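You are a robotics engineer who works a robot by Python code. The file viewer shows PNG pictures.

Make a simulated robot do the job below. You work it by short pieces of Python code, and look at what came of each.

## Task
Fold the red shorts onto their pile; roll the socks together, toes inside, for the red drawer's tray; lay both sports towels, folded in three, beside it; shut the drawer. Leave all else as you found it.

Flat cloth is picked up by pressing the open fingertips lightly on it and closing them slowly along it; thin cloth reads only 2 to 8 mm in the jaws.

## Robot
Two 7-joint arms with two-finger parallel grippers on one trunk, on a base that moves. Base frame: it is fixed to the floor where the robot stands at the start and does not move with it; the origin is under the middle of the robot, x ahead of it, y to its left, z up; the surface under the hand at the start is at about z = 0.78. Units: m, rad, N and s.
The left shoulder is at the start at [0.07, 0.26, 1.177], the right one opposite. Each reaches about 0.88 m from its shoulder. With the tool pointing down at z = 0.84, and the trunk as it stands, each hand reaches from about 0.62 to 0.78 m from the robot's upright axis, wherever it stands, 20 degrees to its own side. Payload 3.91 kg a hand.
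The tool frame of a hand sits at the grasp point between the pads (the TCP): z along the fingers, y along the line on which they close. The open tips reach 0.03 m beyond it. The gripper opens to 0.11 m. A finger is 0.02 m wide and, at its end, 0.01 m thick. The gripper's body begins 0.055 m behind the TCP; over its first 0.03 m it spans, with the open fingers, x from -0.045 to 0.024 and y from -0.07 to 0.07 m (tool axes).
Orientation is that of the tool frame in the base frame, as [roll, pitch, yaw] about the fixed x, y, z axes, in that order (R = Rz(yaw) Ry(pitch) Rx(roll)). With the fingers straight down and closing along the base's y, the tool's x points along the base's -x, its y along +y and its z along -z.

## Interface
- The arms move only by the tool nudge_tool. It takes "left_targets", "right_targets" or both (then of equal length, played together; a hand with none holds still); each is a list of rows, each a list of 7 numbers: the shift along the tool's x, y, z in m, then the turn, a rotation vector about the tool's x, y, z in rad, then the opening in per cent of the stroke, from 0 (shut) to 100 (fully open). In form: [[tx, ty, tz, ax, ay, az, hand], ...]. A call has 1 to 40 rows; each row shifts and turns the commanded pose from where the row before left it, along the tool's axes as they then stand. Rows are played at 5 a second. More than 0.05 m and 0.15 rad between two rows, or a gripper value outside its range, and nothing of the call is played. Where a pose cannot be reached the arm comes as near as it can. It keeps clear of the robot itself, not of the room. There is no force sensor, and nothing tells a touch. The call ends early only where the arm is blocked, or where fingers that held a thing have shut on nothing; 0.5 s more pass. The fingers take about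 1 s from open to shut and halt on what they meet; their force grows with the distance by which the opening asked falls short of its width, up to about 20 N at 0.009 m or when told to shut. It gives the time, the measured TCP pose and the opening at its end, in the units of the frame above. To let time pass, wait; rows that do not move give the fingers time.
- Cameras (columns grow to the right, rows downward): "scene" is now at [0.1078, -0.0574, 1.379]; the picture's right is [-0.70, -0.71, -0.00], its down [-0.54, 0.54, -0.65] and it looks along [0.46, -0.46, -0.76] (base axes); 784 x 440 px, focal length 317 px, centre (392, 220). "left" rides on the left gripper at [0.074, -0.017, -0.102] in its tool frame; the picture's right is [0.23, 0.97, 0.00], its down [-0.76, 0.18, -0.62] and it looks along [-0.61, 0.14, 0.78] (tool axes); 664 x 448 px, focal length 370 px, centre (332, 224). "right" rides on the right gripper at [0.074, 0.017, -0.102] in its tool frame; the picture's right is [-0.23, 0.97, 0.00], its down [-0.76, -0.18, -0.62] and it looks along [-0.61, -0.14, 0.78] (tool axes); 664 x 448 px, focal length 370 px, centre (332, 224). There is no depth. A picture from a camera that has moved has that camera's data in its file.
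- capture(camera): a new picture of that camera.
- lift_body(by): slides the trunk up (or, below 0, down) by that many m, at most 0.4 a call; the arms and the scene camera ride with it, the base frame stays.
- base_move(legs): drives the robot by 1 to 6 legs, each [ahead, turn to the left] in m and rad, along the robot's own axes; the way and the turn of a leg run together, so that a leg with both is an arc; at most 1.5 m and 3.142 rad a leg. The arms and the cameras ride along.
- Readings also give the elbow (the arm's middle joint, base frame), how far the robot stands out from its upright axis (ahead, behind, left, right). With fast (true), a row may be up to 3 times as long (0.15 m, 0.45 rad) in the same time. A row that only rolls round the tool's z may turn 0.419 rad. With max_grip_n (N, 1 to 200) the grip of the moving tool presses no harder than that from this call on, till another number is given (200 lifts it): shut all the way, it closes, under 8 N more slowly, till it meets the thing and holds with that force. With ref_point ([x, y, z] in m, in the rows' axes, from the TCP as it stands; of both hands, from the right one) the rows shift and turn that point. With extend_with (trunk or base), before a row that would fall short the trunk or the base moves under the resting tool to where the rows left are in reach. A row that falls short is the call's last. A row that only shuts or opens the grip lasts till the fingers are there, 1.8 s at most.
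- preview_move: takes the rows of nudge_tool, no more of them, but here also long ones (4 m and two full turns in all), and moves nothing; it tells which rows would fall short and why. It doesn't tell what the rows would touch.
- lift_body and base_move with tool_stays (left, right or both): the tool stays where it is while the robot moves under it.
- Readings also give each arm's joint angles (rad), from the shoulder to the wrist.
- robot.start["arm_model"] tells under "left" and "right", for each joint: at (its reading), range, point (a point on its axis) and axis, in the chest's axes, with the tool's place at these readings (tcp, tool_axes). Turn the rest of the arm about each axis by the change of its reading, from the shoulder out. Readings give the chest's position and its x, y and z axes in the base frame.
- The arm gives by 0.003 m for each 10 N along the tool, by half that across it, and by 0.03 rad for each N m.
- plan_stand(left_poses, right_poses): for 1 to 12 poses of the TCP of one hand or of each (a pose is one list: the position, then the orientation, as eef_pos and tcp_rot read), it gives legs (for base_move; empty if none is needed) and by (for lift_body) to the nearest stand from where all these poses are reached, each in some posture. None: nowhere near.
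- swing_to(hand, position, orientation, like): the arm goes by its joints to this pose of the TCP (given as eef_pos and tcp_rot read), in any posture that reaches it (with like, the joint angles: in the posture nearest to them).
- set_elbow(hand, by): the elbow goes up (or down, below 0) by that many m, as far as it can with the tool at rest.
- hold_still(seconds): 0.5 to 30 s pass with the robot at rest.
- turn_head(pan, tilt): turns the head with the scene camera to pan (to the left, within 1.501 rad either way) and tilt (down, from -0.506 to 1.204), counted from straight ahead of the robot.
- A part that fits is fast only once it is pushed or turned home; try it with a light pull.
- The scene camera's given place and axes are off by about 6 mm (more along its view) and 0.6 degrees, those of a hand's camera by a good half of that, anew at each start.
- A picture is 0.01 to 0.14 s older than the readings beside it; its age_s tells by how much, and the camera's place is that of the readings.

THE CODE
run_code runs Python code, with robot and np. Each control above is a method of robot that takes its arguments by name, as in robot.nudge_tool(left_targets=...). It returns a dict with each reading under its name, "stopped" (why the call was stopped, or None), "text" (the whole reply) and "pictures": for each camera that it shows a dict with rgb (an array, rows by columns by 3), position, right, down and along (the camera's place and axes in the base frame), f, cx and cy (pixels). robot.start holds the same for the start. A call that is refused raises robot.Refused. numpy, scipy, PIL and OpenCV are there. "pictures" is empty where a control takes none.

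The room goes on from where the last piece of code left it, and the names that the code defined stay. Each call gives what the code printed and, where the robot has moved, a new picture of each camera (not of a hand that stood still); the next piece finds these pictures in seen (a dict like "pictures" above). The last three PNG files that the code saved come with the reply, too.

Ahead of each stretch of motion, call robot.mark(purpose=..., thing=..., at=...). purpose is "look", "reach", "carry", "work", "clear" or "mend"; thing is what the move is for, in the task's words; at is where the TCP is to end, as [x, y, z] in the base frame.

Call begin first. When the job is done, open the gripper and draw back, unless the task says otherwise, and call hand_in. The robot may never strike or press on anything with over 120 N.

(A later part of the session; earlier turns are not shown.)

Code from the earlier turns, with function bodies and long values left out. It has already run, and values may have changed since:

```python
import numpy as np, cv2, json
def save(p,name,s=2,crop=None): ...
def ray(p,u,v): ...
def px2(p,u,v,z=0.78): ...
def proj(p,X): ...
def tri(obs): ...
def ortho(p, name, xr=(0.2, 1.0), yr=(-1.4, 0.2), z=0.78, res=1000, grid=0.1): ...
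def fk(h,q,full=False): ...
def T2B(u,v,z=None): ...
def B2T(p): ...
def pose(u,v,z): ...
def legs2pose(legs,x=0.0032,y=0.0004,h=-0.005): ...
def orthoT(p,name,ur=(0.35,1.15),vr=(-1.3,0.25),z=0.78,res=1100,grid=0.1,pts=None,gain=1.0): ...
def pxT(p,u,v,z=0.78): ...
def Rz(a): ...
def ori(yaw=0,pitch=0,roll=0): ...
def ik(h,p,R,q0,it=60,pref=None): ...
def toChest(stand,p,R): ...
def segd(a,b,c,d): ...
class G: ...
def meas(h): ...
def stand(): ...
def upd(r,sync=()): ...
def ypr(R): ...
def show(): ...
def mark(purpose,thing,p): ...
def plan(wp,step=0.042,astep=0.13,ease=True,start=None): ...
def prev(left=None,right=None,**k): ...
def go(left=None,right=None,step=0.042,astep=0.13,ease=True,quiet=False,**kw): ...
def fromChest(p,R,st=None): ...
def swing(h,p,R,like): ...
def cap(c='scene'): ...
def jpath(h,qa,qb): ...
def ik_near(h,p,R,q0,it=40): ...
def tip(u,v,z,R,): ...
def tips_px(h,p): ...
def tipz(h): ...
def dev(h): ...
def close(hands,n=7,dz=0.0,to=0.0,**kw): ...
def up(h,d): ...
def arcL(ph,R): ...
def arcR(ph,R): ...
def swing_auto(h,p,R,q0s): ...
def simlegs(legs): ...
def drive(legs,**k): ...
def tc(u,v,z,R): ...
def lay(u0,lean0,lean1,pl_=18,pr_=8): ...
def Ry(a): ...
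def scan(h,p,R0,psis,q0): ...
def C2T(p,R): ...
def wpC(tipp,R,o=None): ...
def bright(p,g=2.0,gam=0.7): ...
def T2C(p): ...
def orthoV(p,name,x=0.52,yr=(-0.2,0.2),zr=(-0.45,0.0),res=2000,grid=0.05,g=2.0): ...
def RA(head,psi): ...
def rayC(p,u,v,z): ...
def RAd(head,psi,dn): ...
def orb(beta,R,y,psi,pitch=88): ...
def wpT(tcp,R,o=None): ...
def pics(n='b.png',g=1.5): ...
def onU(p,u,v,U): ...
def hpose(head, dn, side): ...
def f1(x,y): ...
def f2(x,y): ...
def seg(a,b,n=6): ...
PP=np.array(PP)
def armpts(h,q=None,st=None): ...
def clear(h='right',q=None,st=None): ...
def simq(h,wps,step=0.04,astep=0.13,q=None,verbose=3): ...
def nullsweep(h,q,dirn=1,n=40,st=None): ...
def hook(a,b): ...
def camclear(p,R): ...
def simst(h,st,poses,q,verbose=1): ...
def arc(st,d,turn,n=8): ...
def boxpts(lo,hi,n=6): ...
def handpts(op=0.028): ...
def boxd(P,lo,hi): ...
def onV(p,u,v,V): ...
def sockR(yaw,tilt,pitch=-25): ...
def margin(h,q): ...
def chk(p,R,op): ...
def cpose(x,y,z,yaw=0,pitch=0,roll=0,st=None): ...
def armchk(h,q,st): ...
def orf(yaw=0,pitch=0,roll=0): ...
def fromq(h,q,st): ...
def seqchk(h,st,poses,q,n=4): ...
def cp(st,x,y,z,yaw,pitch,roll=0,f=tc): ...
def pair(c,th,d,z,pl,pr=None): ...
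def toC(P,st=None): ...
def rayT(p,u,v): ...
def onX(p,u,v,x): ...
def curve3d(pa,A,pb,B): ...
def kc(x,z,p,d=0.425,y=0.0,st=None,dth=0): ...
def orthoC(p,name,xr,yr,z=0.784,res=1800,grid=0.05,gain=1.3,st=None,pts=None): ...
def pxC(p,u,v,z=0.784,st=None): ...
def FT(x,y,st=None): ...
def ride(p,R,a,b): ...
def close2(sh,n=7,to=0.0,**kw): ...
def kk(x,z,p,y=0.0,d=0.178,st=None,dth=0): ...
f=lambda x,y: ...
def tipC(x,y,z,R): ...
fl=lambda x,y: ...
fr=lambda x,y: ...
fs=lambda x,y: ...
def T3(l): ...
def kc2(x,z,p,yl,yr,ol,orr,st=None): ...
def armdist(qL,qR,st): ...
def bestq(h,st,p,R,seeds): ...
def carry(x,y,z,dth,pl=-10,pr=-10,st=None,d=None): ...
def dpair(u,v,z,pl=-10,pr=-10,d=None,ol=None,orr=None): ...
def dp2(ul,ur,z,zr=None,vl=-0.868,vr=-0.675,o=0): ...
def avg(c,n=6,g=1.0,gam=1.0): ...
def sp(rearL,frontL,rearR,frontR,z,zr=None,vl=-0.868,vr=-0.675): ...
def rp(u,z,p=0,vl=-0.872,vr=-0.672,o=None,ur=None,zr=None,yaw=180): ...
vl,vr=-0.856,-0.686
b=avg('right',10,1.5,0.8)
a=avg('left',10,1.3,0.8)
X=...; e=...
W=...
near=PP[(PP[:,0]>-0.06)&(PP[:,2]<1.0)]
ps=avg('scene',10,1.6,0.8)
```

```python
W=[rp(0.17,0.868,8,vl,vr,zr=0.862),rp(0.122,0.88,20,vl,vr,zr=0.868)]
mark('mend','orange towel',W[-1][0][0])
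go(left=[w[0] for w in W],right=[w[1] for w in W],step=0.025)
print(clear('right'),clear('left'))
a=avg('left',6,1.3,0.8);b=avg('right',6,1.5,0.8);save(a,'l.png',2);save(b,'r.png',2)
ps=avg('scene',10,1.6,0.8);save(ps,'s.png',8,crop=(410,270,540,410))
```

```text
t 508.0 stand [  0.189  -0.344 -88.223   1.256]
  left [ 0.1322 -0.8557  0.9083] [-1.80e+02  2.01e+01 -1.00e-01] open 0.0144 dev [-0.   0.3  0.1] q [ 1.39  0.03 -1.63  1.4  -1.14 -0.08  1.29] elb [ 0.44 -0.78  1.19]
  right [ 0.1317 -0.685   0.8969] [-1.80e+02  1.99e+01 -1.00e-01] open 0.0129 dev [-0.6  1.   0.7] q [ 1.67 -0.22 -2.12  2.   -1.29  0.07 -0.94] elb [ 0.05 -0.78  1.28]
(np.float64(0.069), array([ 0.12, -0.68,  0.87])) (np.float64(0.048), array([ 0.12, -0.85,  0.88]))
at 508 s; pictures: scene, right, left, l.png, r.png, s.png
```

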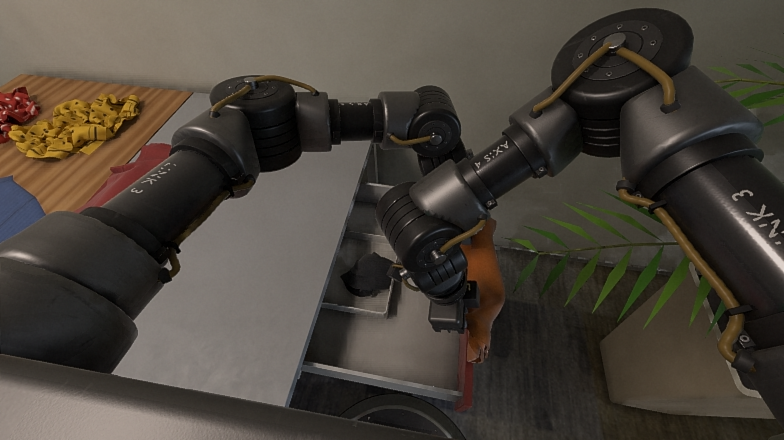

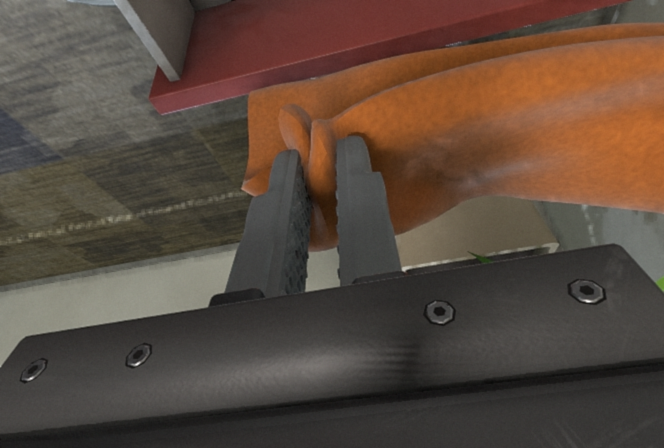

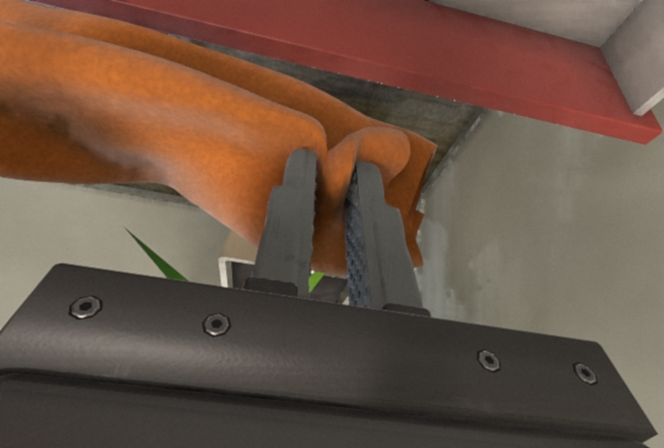

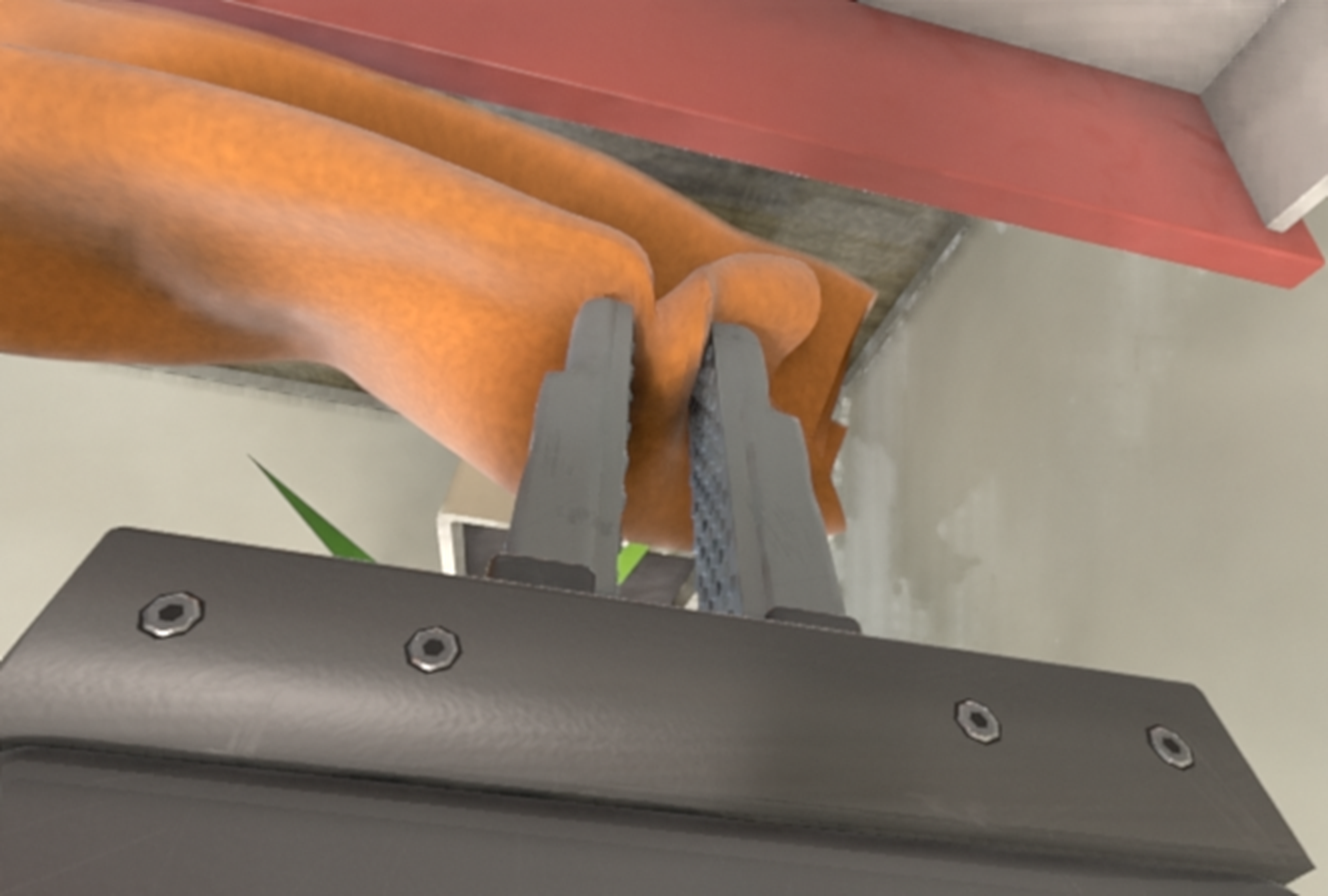

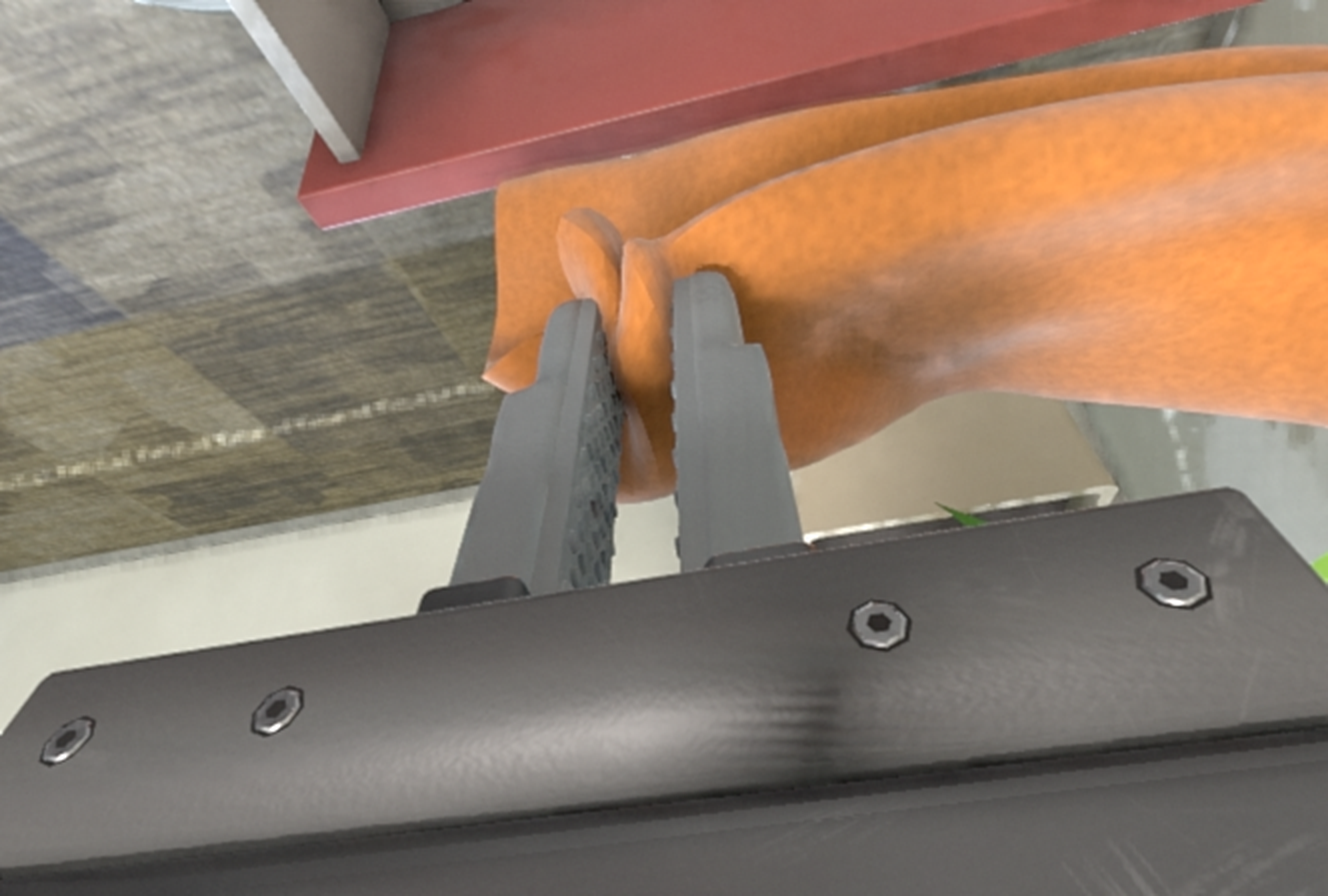

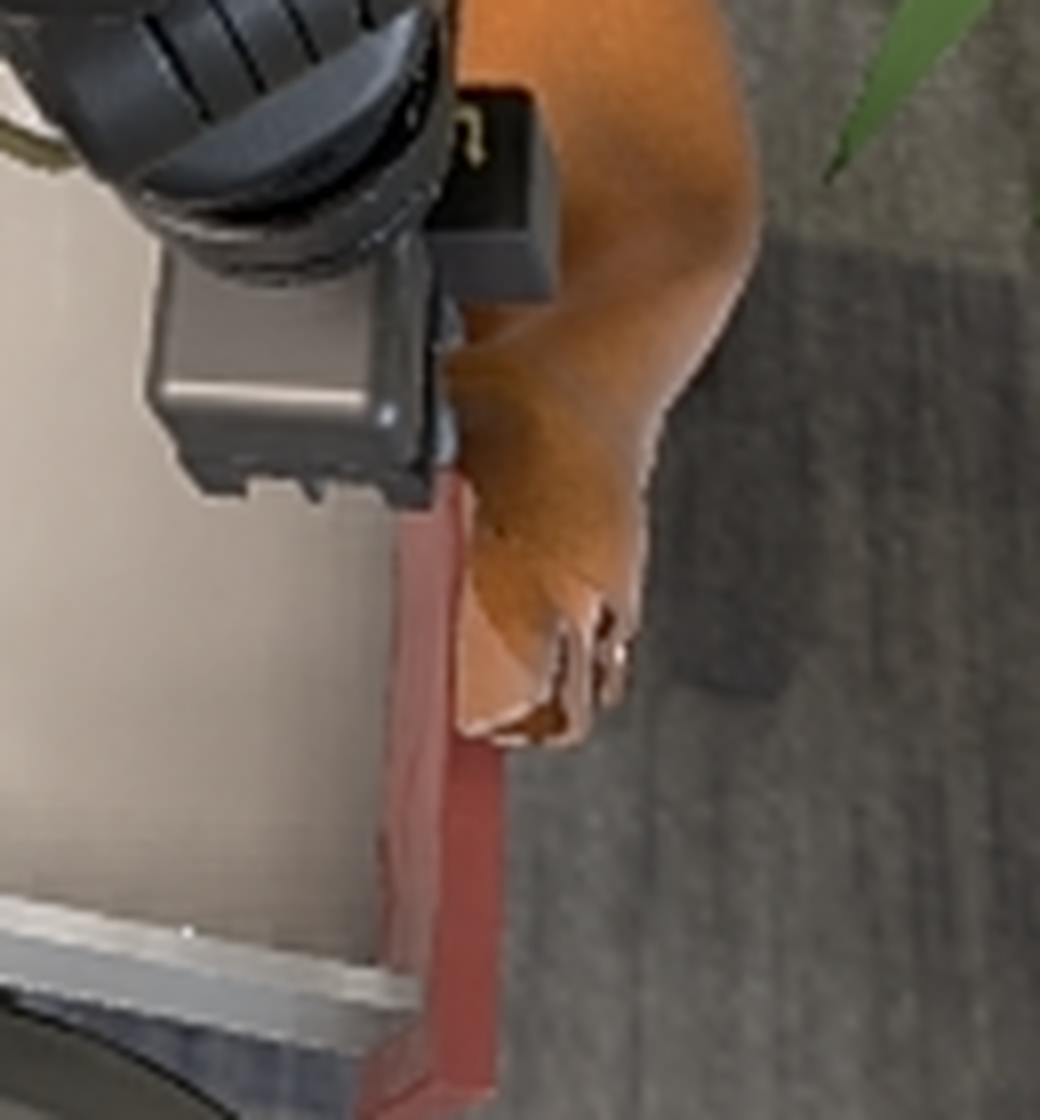

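```python
X,e=tri([(b,500/2,185/2),(ps,410+460/8,270+735/8)]);print(B2T(X),e)
print(B2T(np.array(a['position'])),B2T(np.array(b['position'])))
for nm,P,pts in (('R',b,[(500,185),(630,155),(860,100),(1100,65),(1320,47),(325,228),(303,197)]),('L',a,[(875,290),(720,222),(560,135),(300,45),(120,5),(1295,287),(1322,262)])):
    for x,y in pts: print(nm,x,y,[pxT(P,x/2,y/2,z)[:2].round(3).tolist() for z in (0.74,0.76,0.78,0.80)])
```

```text
[ 0.08362459 -0.63244068  0.76348047] [array([6.3, 4.4]), array([-1.9,  1.5])]
[ 0.23621361 -0.83969258  0.9787    ] [ 0.23590419 -0.70137182  0.9679    ]
R 500 185 [[0.071, -0.622], [0.085, -0.629], [0.1, -0.636], [0.114, -0.643]]
R 630 155 [[0.071, -0.67], [0.085, -0.673], [0.1, -0.676], [0.114, -0.679]]
R 860 100 [[0.071, -0.751], [0.085, -0.747], [0.1, -0.743], [0.114, -0.738]]
R 1100 65 [[0.062, -0.831], [0.078, -0.819], [0.093, -0.808], [0.108, -0.797]]
R 1320 47 [[0.05, -0.904], [0.066, -0.886], [0.082, -0.868], [0.099, -0.851]]
R 325 228 [[0.07, -0.551], [0.085, -0.564], [0.1, -0.577], [0.114, -0.591]]
R 303 197 [[0.085, -0.552], [0.098, -0.565], [0.112, -0.578], [0.125, -0.591]]
L 875 290 [[0.017, -0.964], [0.035, -0.953], [0.054, -0.943], [0.072, -0.933]]
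L 720 222 [[0.034, -0.888], [0.051, -0.884], [0.068, -0.88], [0.085, -0.876]]
L 560 135 [[0.057, -0.82], [0.072, -0.821], [0.087, -0.823], [0.102, -0.825]]
L 300 45 [[0.067, -0.729], [0.081, -0.739], [0.096, -0.748], [0.11, -0.757]]
L 120 5 [[0.066, -0.672], [0.08, -0.686], [0.094, -0.7], [0.108, -0.714]]
L 1295 287 [[0.069, -1.125], [0.083, -1.101], [0.097, -1.077], [0.111, -1.053]]
L 1322 262 [[0.083, -1.122], [0.095, -1.099], [0.108, -1.075], [0.121, -1.051]]
at 508 s; pictures: none, as the robot has not moved
```

```python
W=[rp(0.110,0.876,20,vl,vr,ur=0.101,zr=0.864),rp(0.106,0.835,20,vl,vr,ur=0.099,zr=0.825),rp(0.135,0.795,17,vl,vr,zr=0.79),rp(0.18,0.755,11,vl,vr)]
go(left=[w[0] for w in W],right=[w[1] for w in W],step=0.02)
print(clear('right'),clear('left'))
a=avg('left',6,1.3,0.8);b=avg('right',6,1.5,0.8);save(a,'l.png',2);save(b,'r.png',2)
ps=avg('scene',10,1.6,0.8);save(ps,'s.png',8,crop=(390,270,520,410))
```

```text
t 510.8 stand [  0.189  -0.344 -88.223   1.256]
  left [ 0.1858 -0.8553  0.7835] [ 1.799e+02  1.130e+01 -1.000e-01] open 0.0144 dev [ 0.1  0.7 -0.9] q [ 1.25  0.01 -1.81  1.2  -1.04 -0.13  1.13] elb [ 0.44 -0.77  1.13]
  right [ 0.1856 -0.6849  0.7849] [-1.8e+02  1.1e+01  1.0e-01] open 0.0129 dev [-0.1  1.1  0.5] q [ 1.39 -0.25 -2.2   1.7  -1.19 -0.17 -1.14] elb [ 0.06 -0.77  1.17]
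(np.float64(0.138), array([ 0.2 , -0.68,  0.84])) (np.float64(0.114), array([ 0.19, -0.85,  0.82]))
at 511 s; pictures: scene, right, left, l.png, r.png, s.png
```

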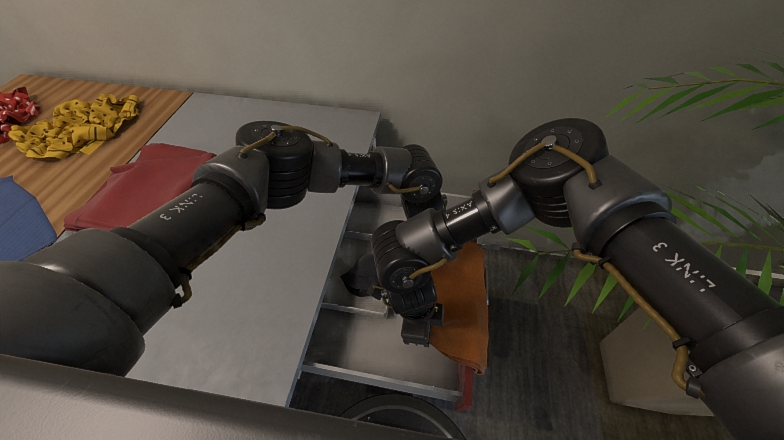

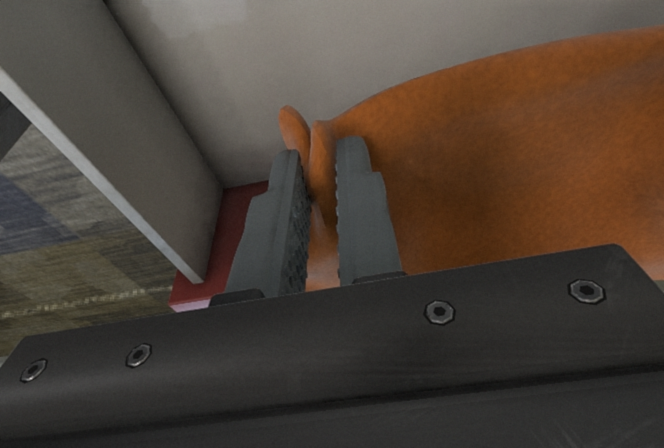

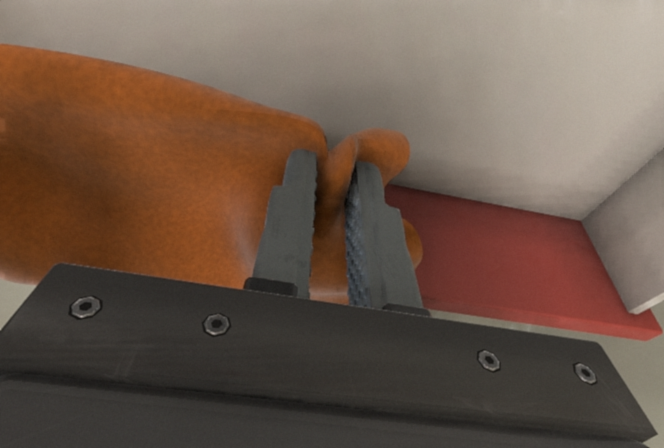

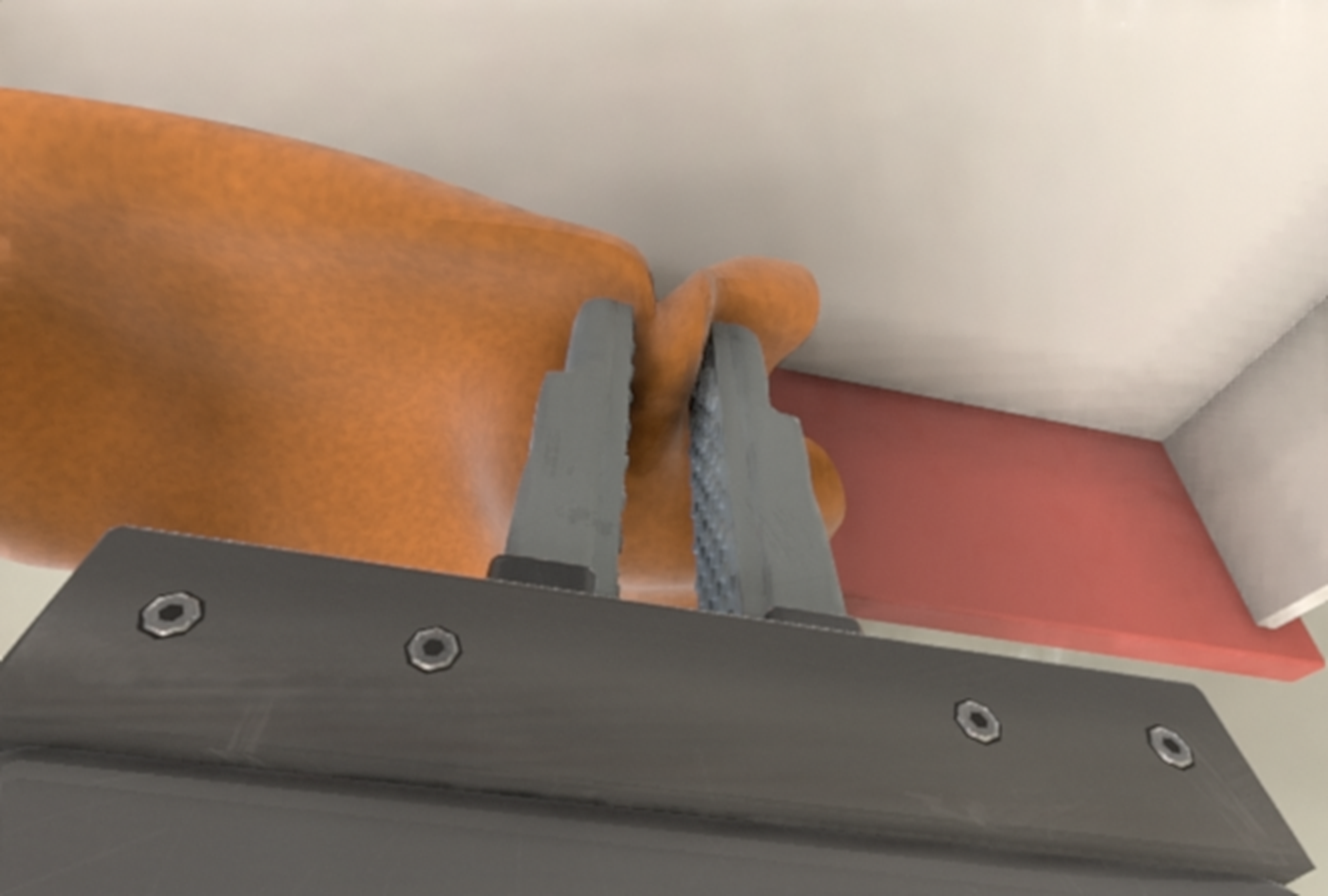

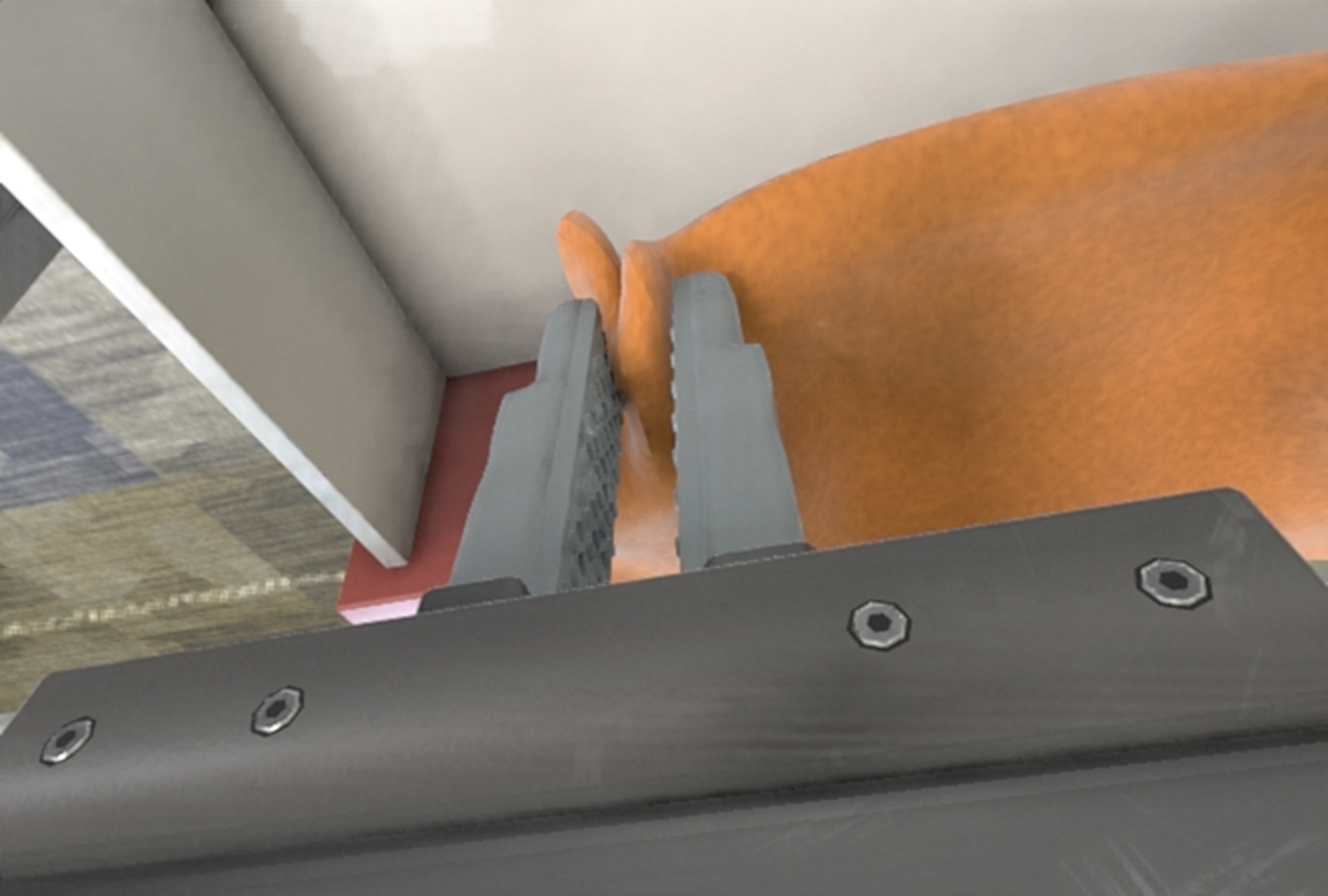

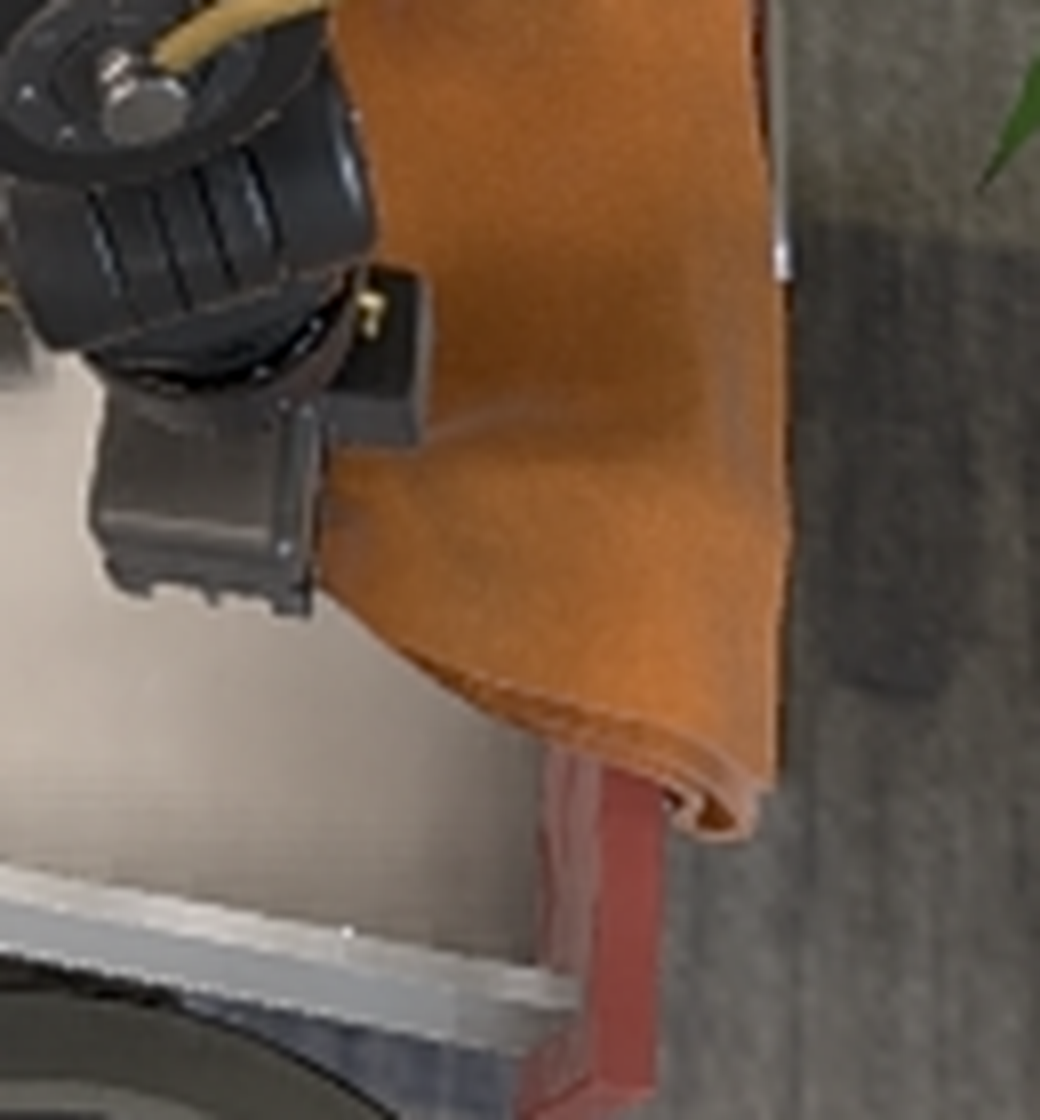

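```python
W=[rp(0.195,0.725,7,vl,vr),rp(0.22,0.695,3,vl,vr)]
go(left=[w[0] for w in W],right=[w[1] for w in W],step=0.016)
ps=avg('scene',10,1.6,0.8);save(ps,'s.png',8,crop=(390,240,520,390))
```

```text
t 512.7 stand [  0.189  -0.344 -88.223   1.256]
  left [ 0.2213 -0.8553  0.7245] [-1.8e+02  3.1e+00 -1.0e-01] open 0.0141 dev [-0.3  0.7 -0.5] q [ 1.18 -0.05 -1.92  1.01 -1.04 -0.14  1.05] elb [ 0.41 -0.75  1.1 ]
  right [ 0.221  -0.6849  0.7257] [-180.    3.   -0.] open 0.0129 dev [-0.6  1.1  0.7] q [ 1.19 -0.2  -2.14  1.51 -1.11 -0.33 -1.37] elb [ 0.04 -0.75  1.11]
at 513 s; pictures: scene, right, left, s.png
```

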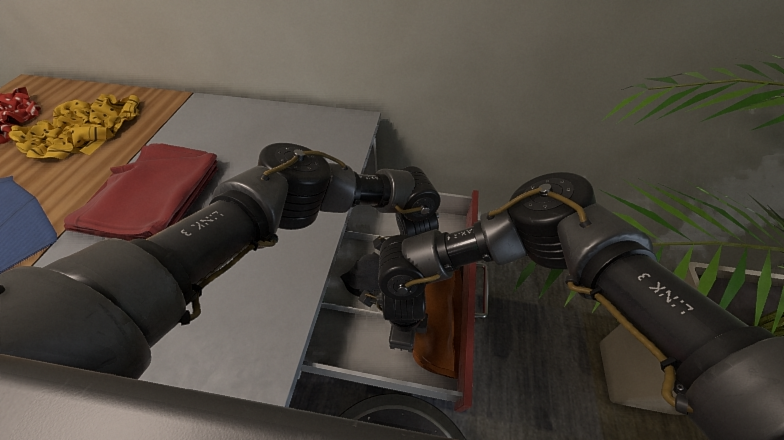

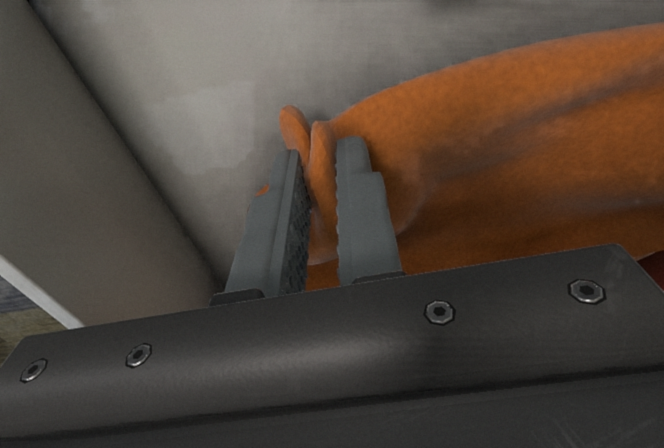

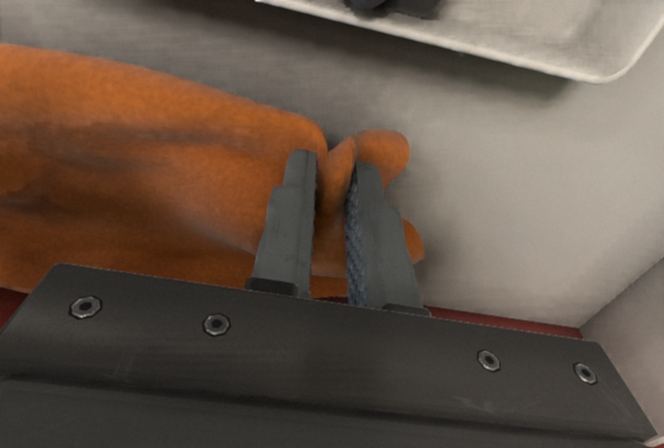

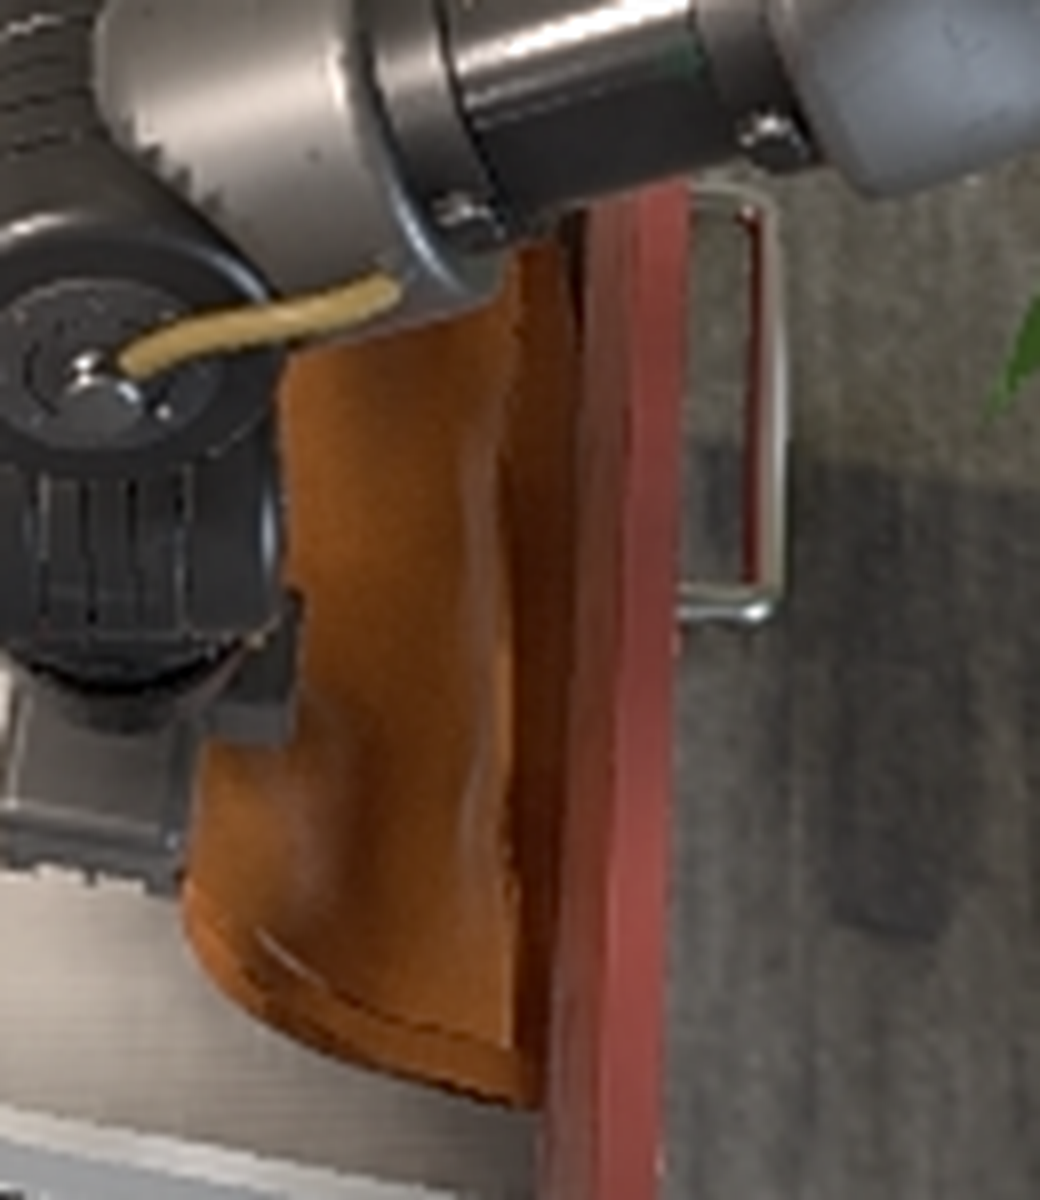

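```python
W=[rp(0.245,0.682,0,vl,vr),rp(0.252,0.6635,0,vl,vr,ur=0.255,zr=0.6625)]
mark('carry','orange towel',W[-1][0][0])
go(left=[w[0] for w in W],right=[w[1] for w in W],step=0.012)
a=avg('left',6,1.3,0.8);b=avg('right',6,1.5,0.8);save(a,'l.png',2);save(b,'r.png',2)
ps=avg('scene',10,1.6,0.8);save(ps,'s.png',8,crop=(370,240,500,390))
```

```text
t 514.4 stand [  0.189  -0.344 -88.223   1.255]
  left [ 0.2513 -0.8554  0.6962] [-1.8e+02  3.0e-01  1.0e-01] open 0.0141 dev [-0.7  0.6  2.7] q [ 1.14 -0.04 -1.96  0.94 -1.02 -0.15  1.  ] elb [ 0.42 -0.75  1.09]
  right [ 0.2548 -0.6846  0.6949] [-1.799e+02  1.000e-01 -1.000e-01] open 0.0129 dev [-0.2  1.4  2.4] q [ 1.08 -0.22 -2.08  1.32 -1.08 -0.37 -1.54] elb [ 0.05 -0.73  1.07]
at 515 s; pictures: scene, right, left, l.png, r.png, s.png
```

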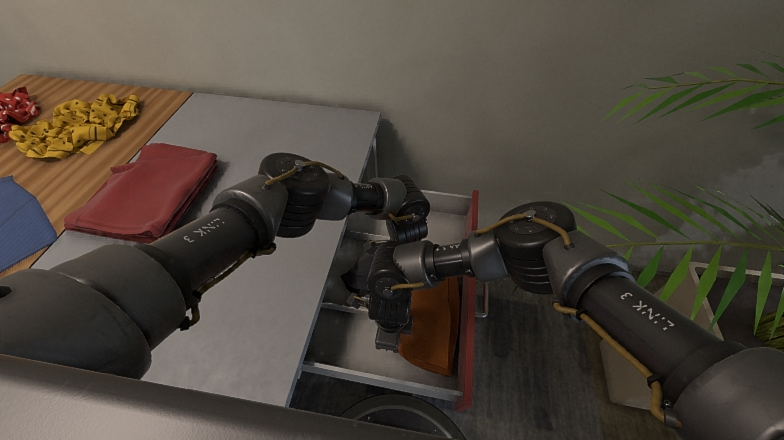

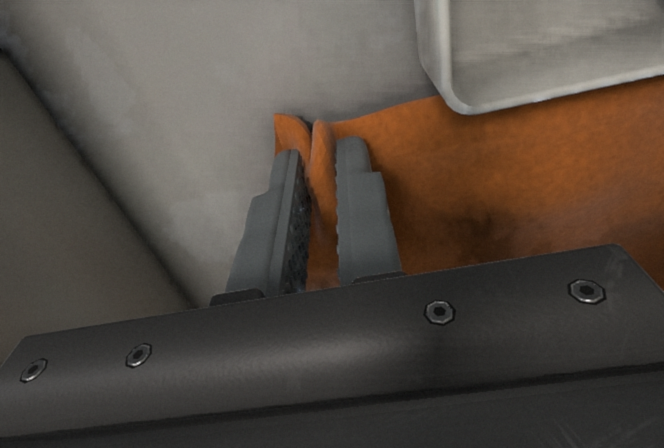

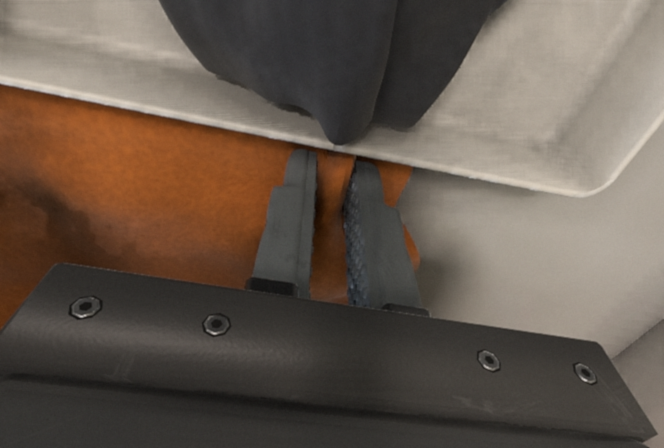

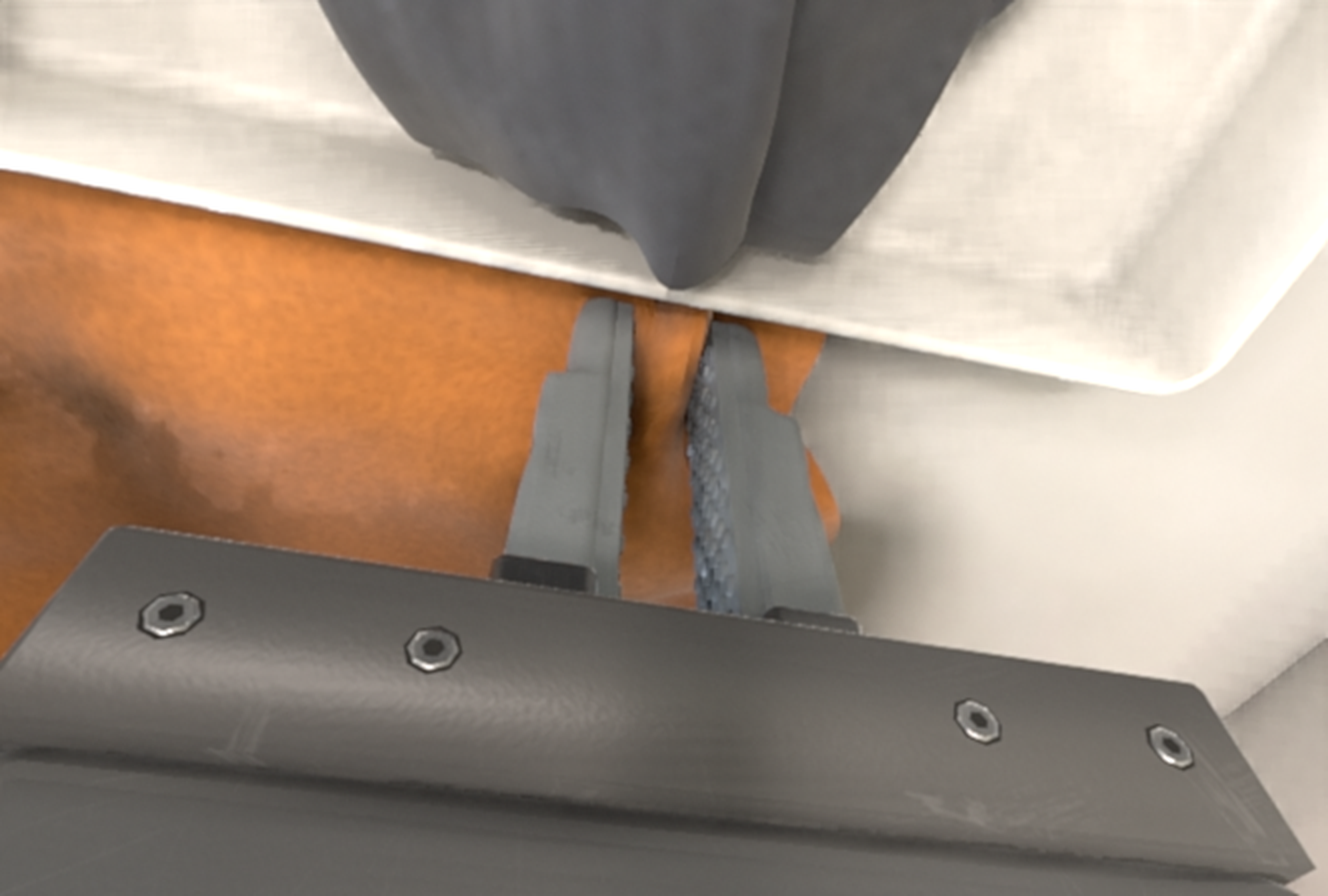

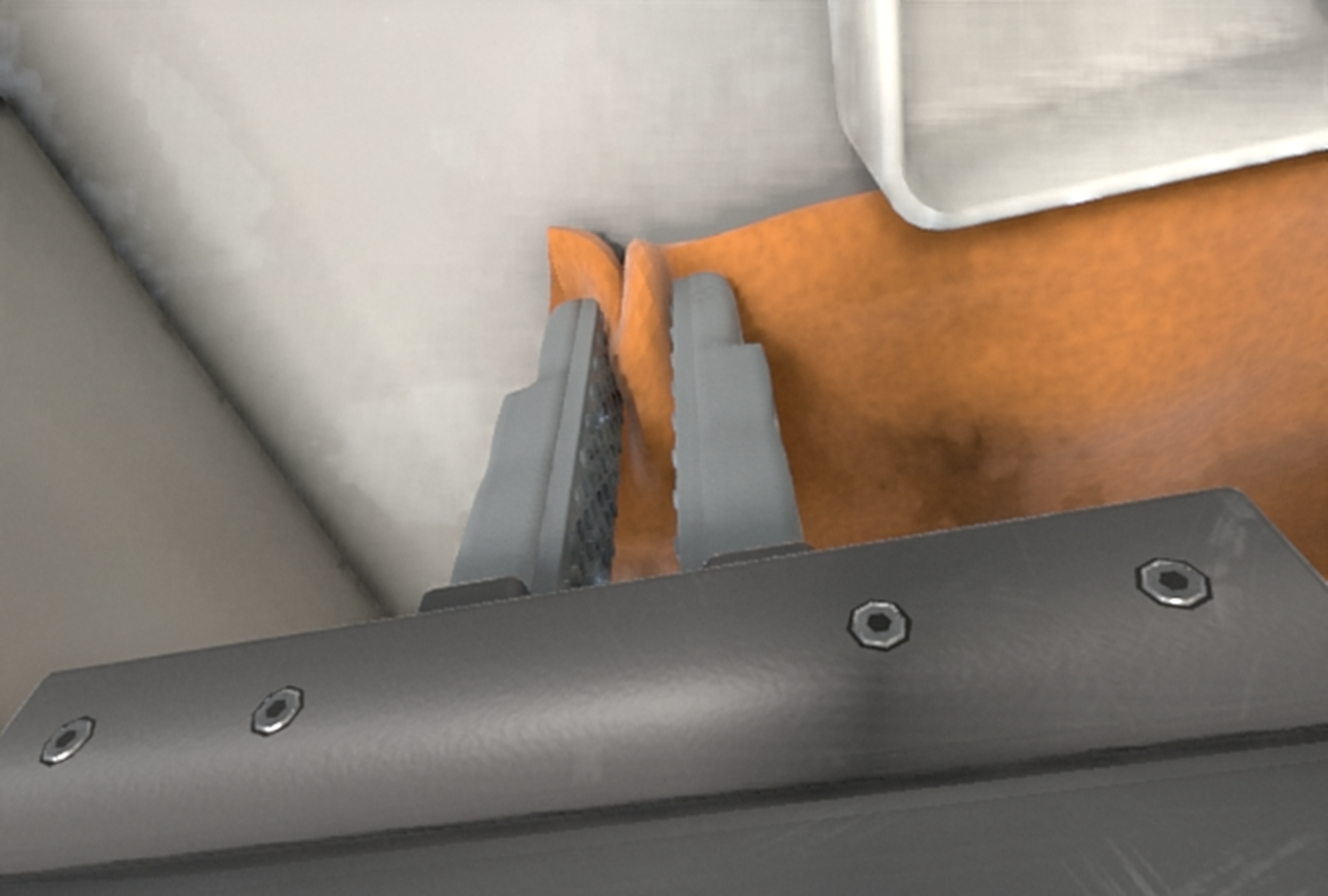

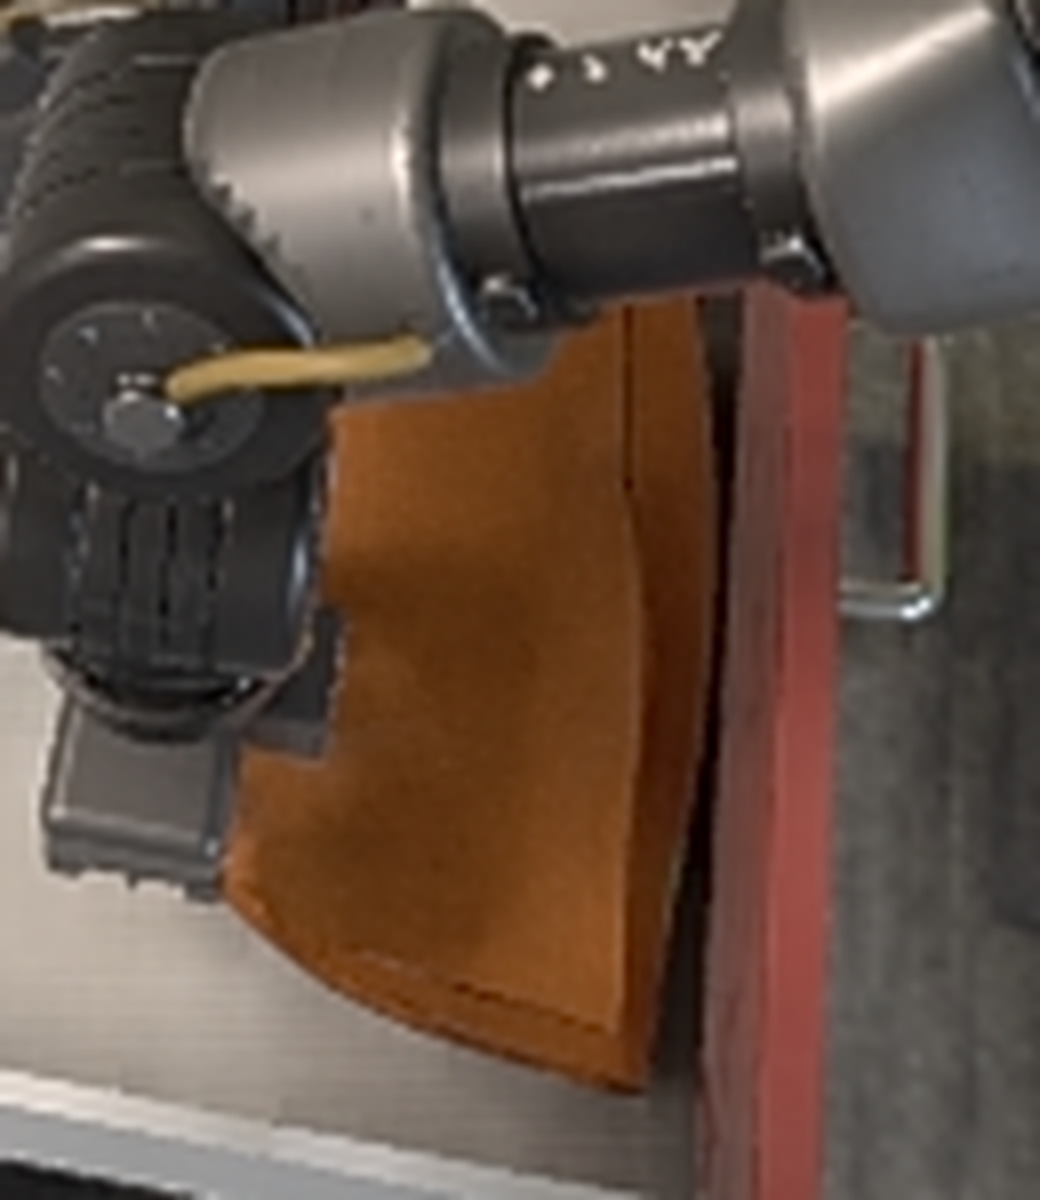

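```python
def spread(sh,o0,o1,n=6,**kw):
    rows={}
    for h,s in sh.items():
        p,R=G.cmd[h];d=R.T@np.array(s,float)/n
        rows[h+'_targets']=[[0,0,0,0,0,0,float(o0)]]+[[*map(float,d),0,0,0,float(o0+(o1-o0)*(i+1)/n)] for i in range(n)]
    r=upd(robot.nudge_tool(**rows,**kw))
    for h,s in sh.items(): G.cmd[h]=(G.cmd[h][0]+np.array(s),G.cmd[h][1]);G.op[h]=o1
    print('opened',[(h,G.st[h+'_opening'],dev(h)) for h in sh]);return r
mark('clear','orange towel',G.cmd['left'][0]+np.array([0,-0.022,0]))
spread({'left':(0,-0.022,-0.001),'right':(0,0.022,-0.001)},13,54,max_grip_n=200)
a=avg('left',6,1.3,0.8);b=avg('right',6,1.5,0.8);save(a,'l.png',2);save(b,'r.png',2)
ps=avg('scene',10,1.6,0.8);save(ps,'s.png',8,crop=(370,240,500,390))
```

```text
opened [('left', 0.0588, array([-0.1,  1.5,  1.8])), ('right', 0.0597, array([-0.2,  1.3,  1.7]))]
at 516 s; pictures: scene, right, left, l.png, r.png, s.png
```

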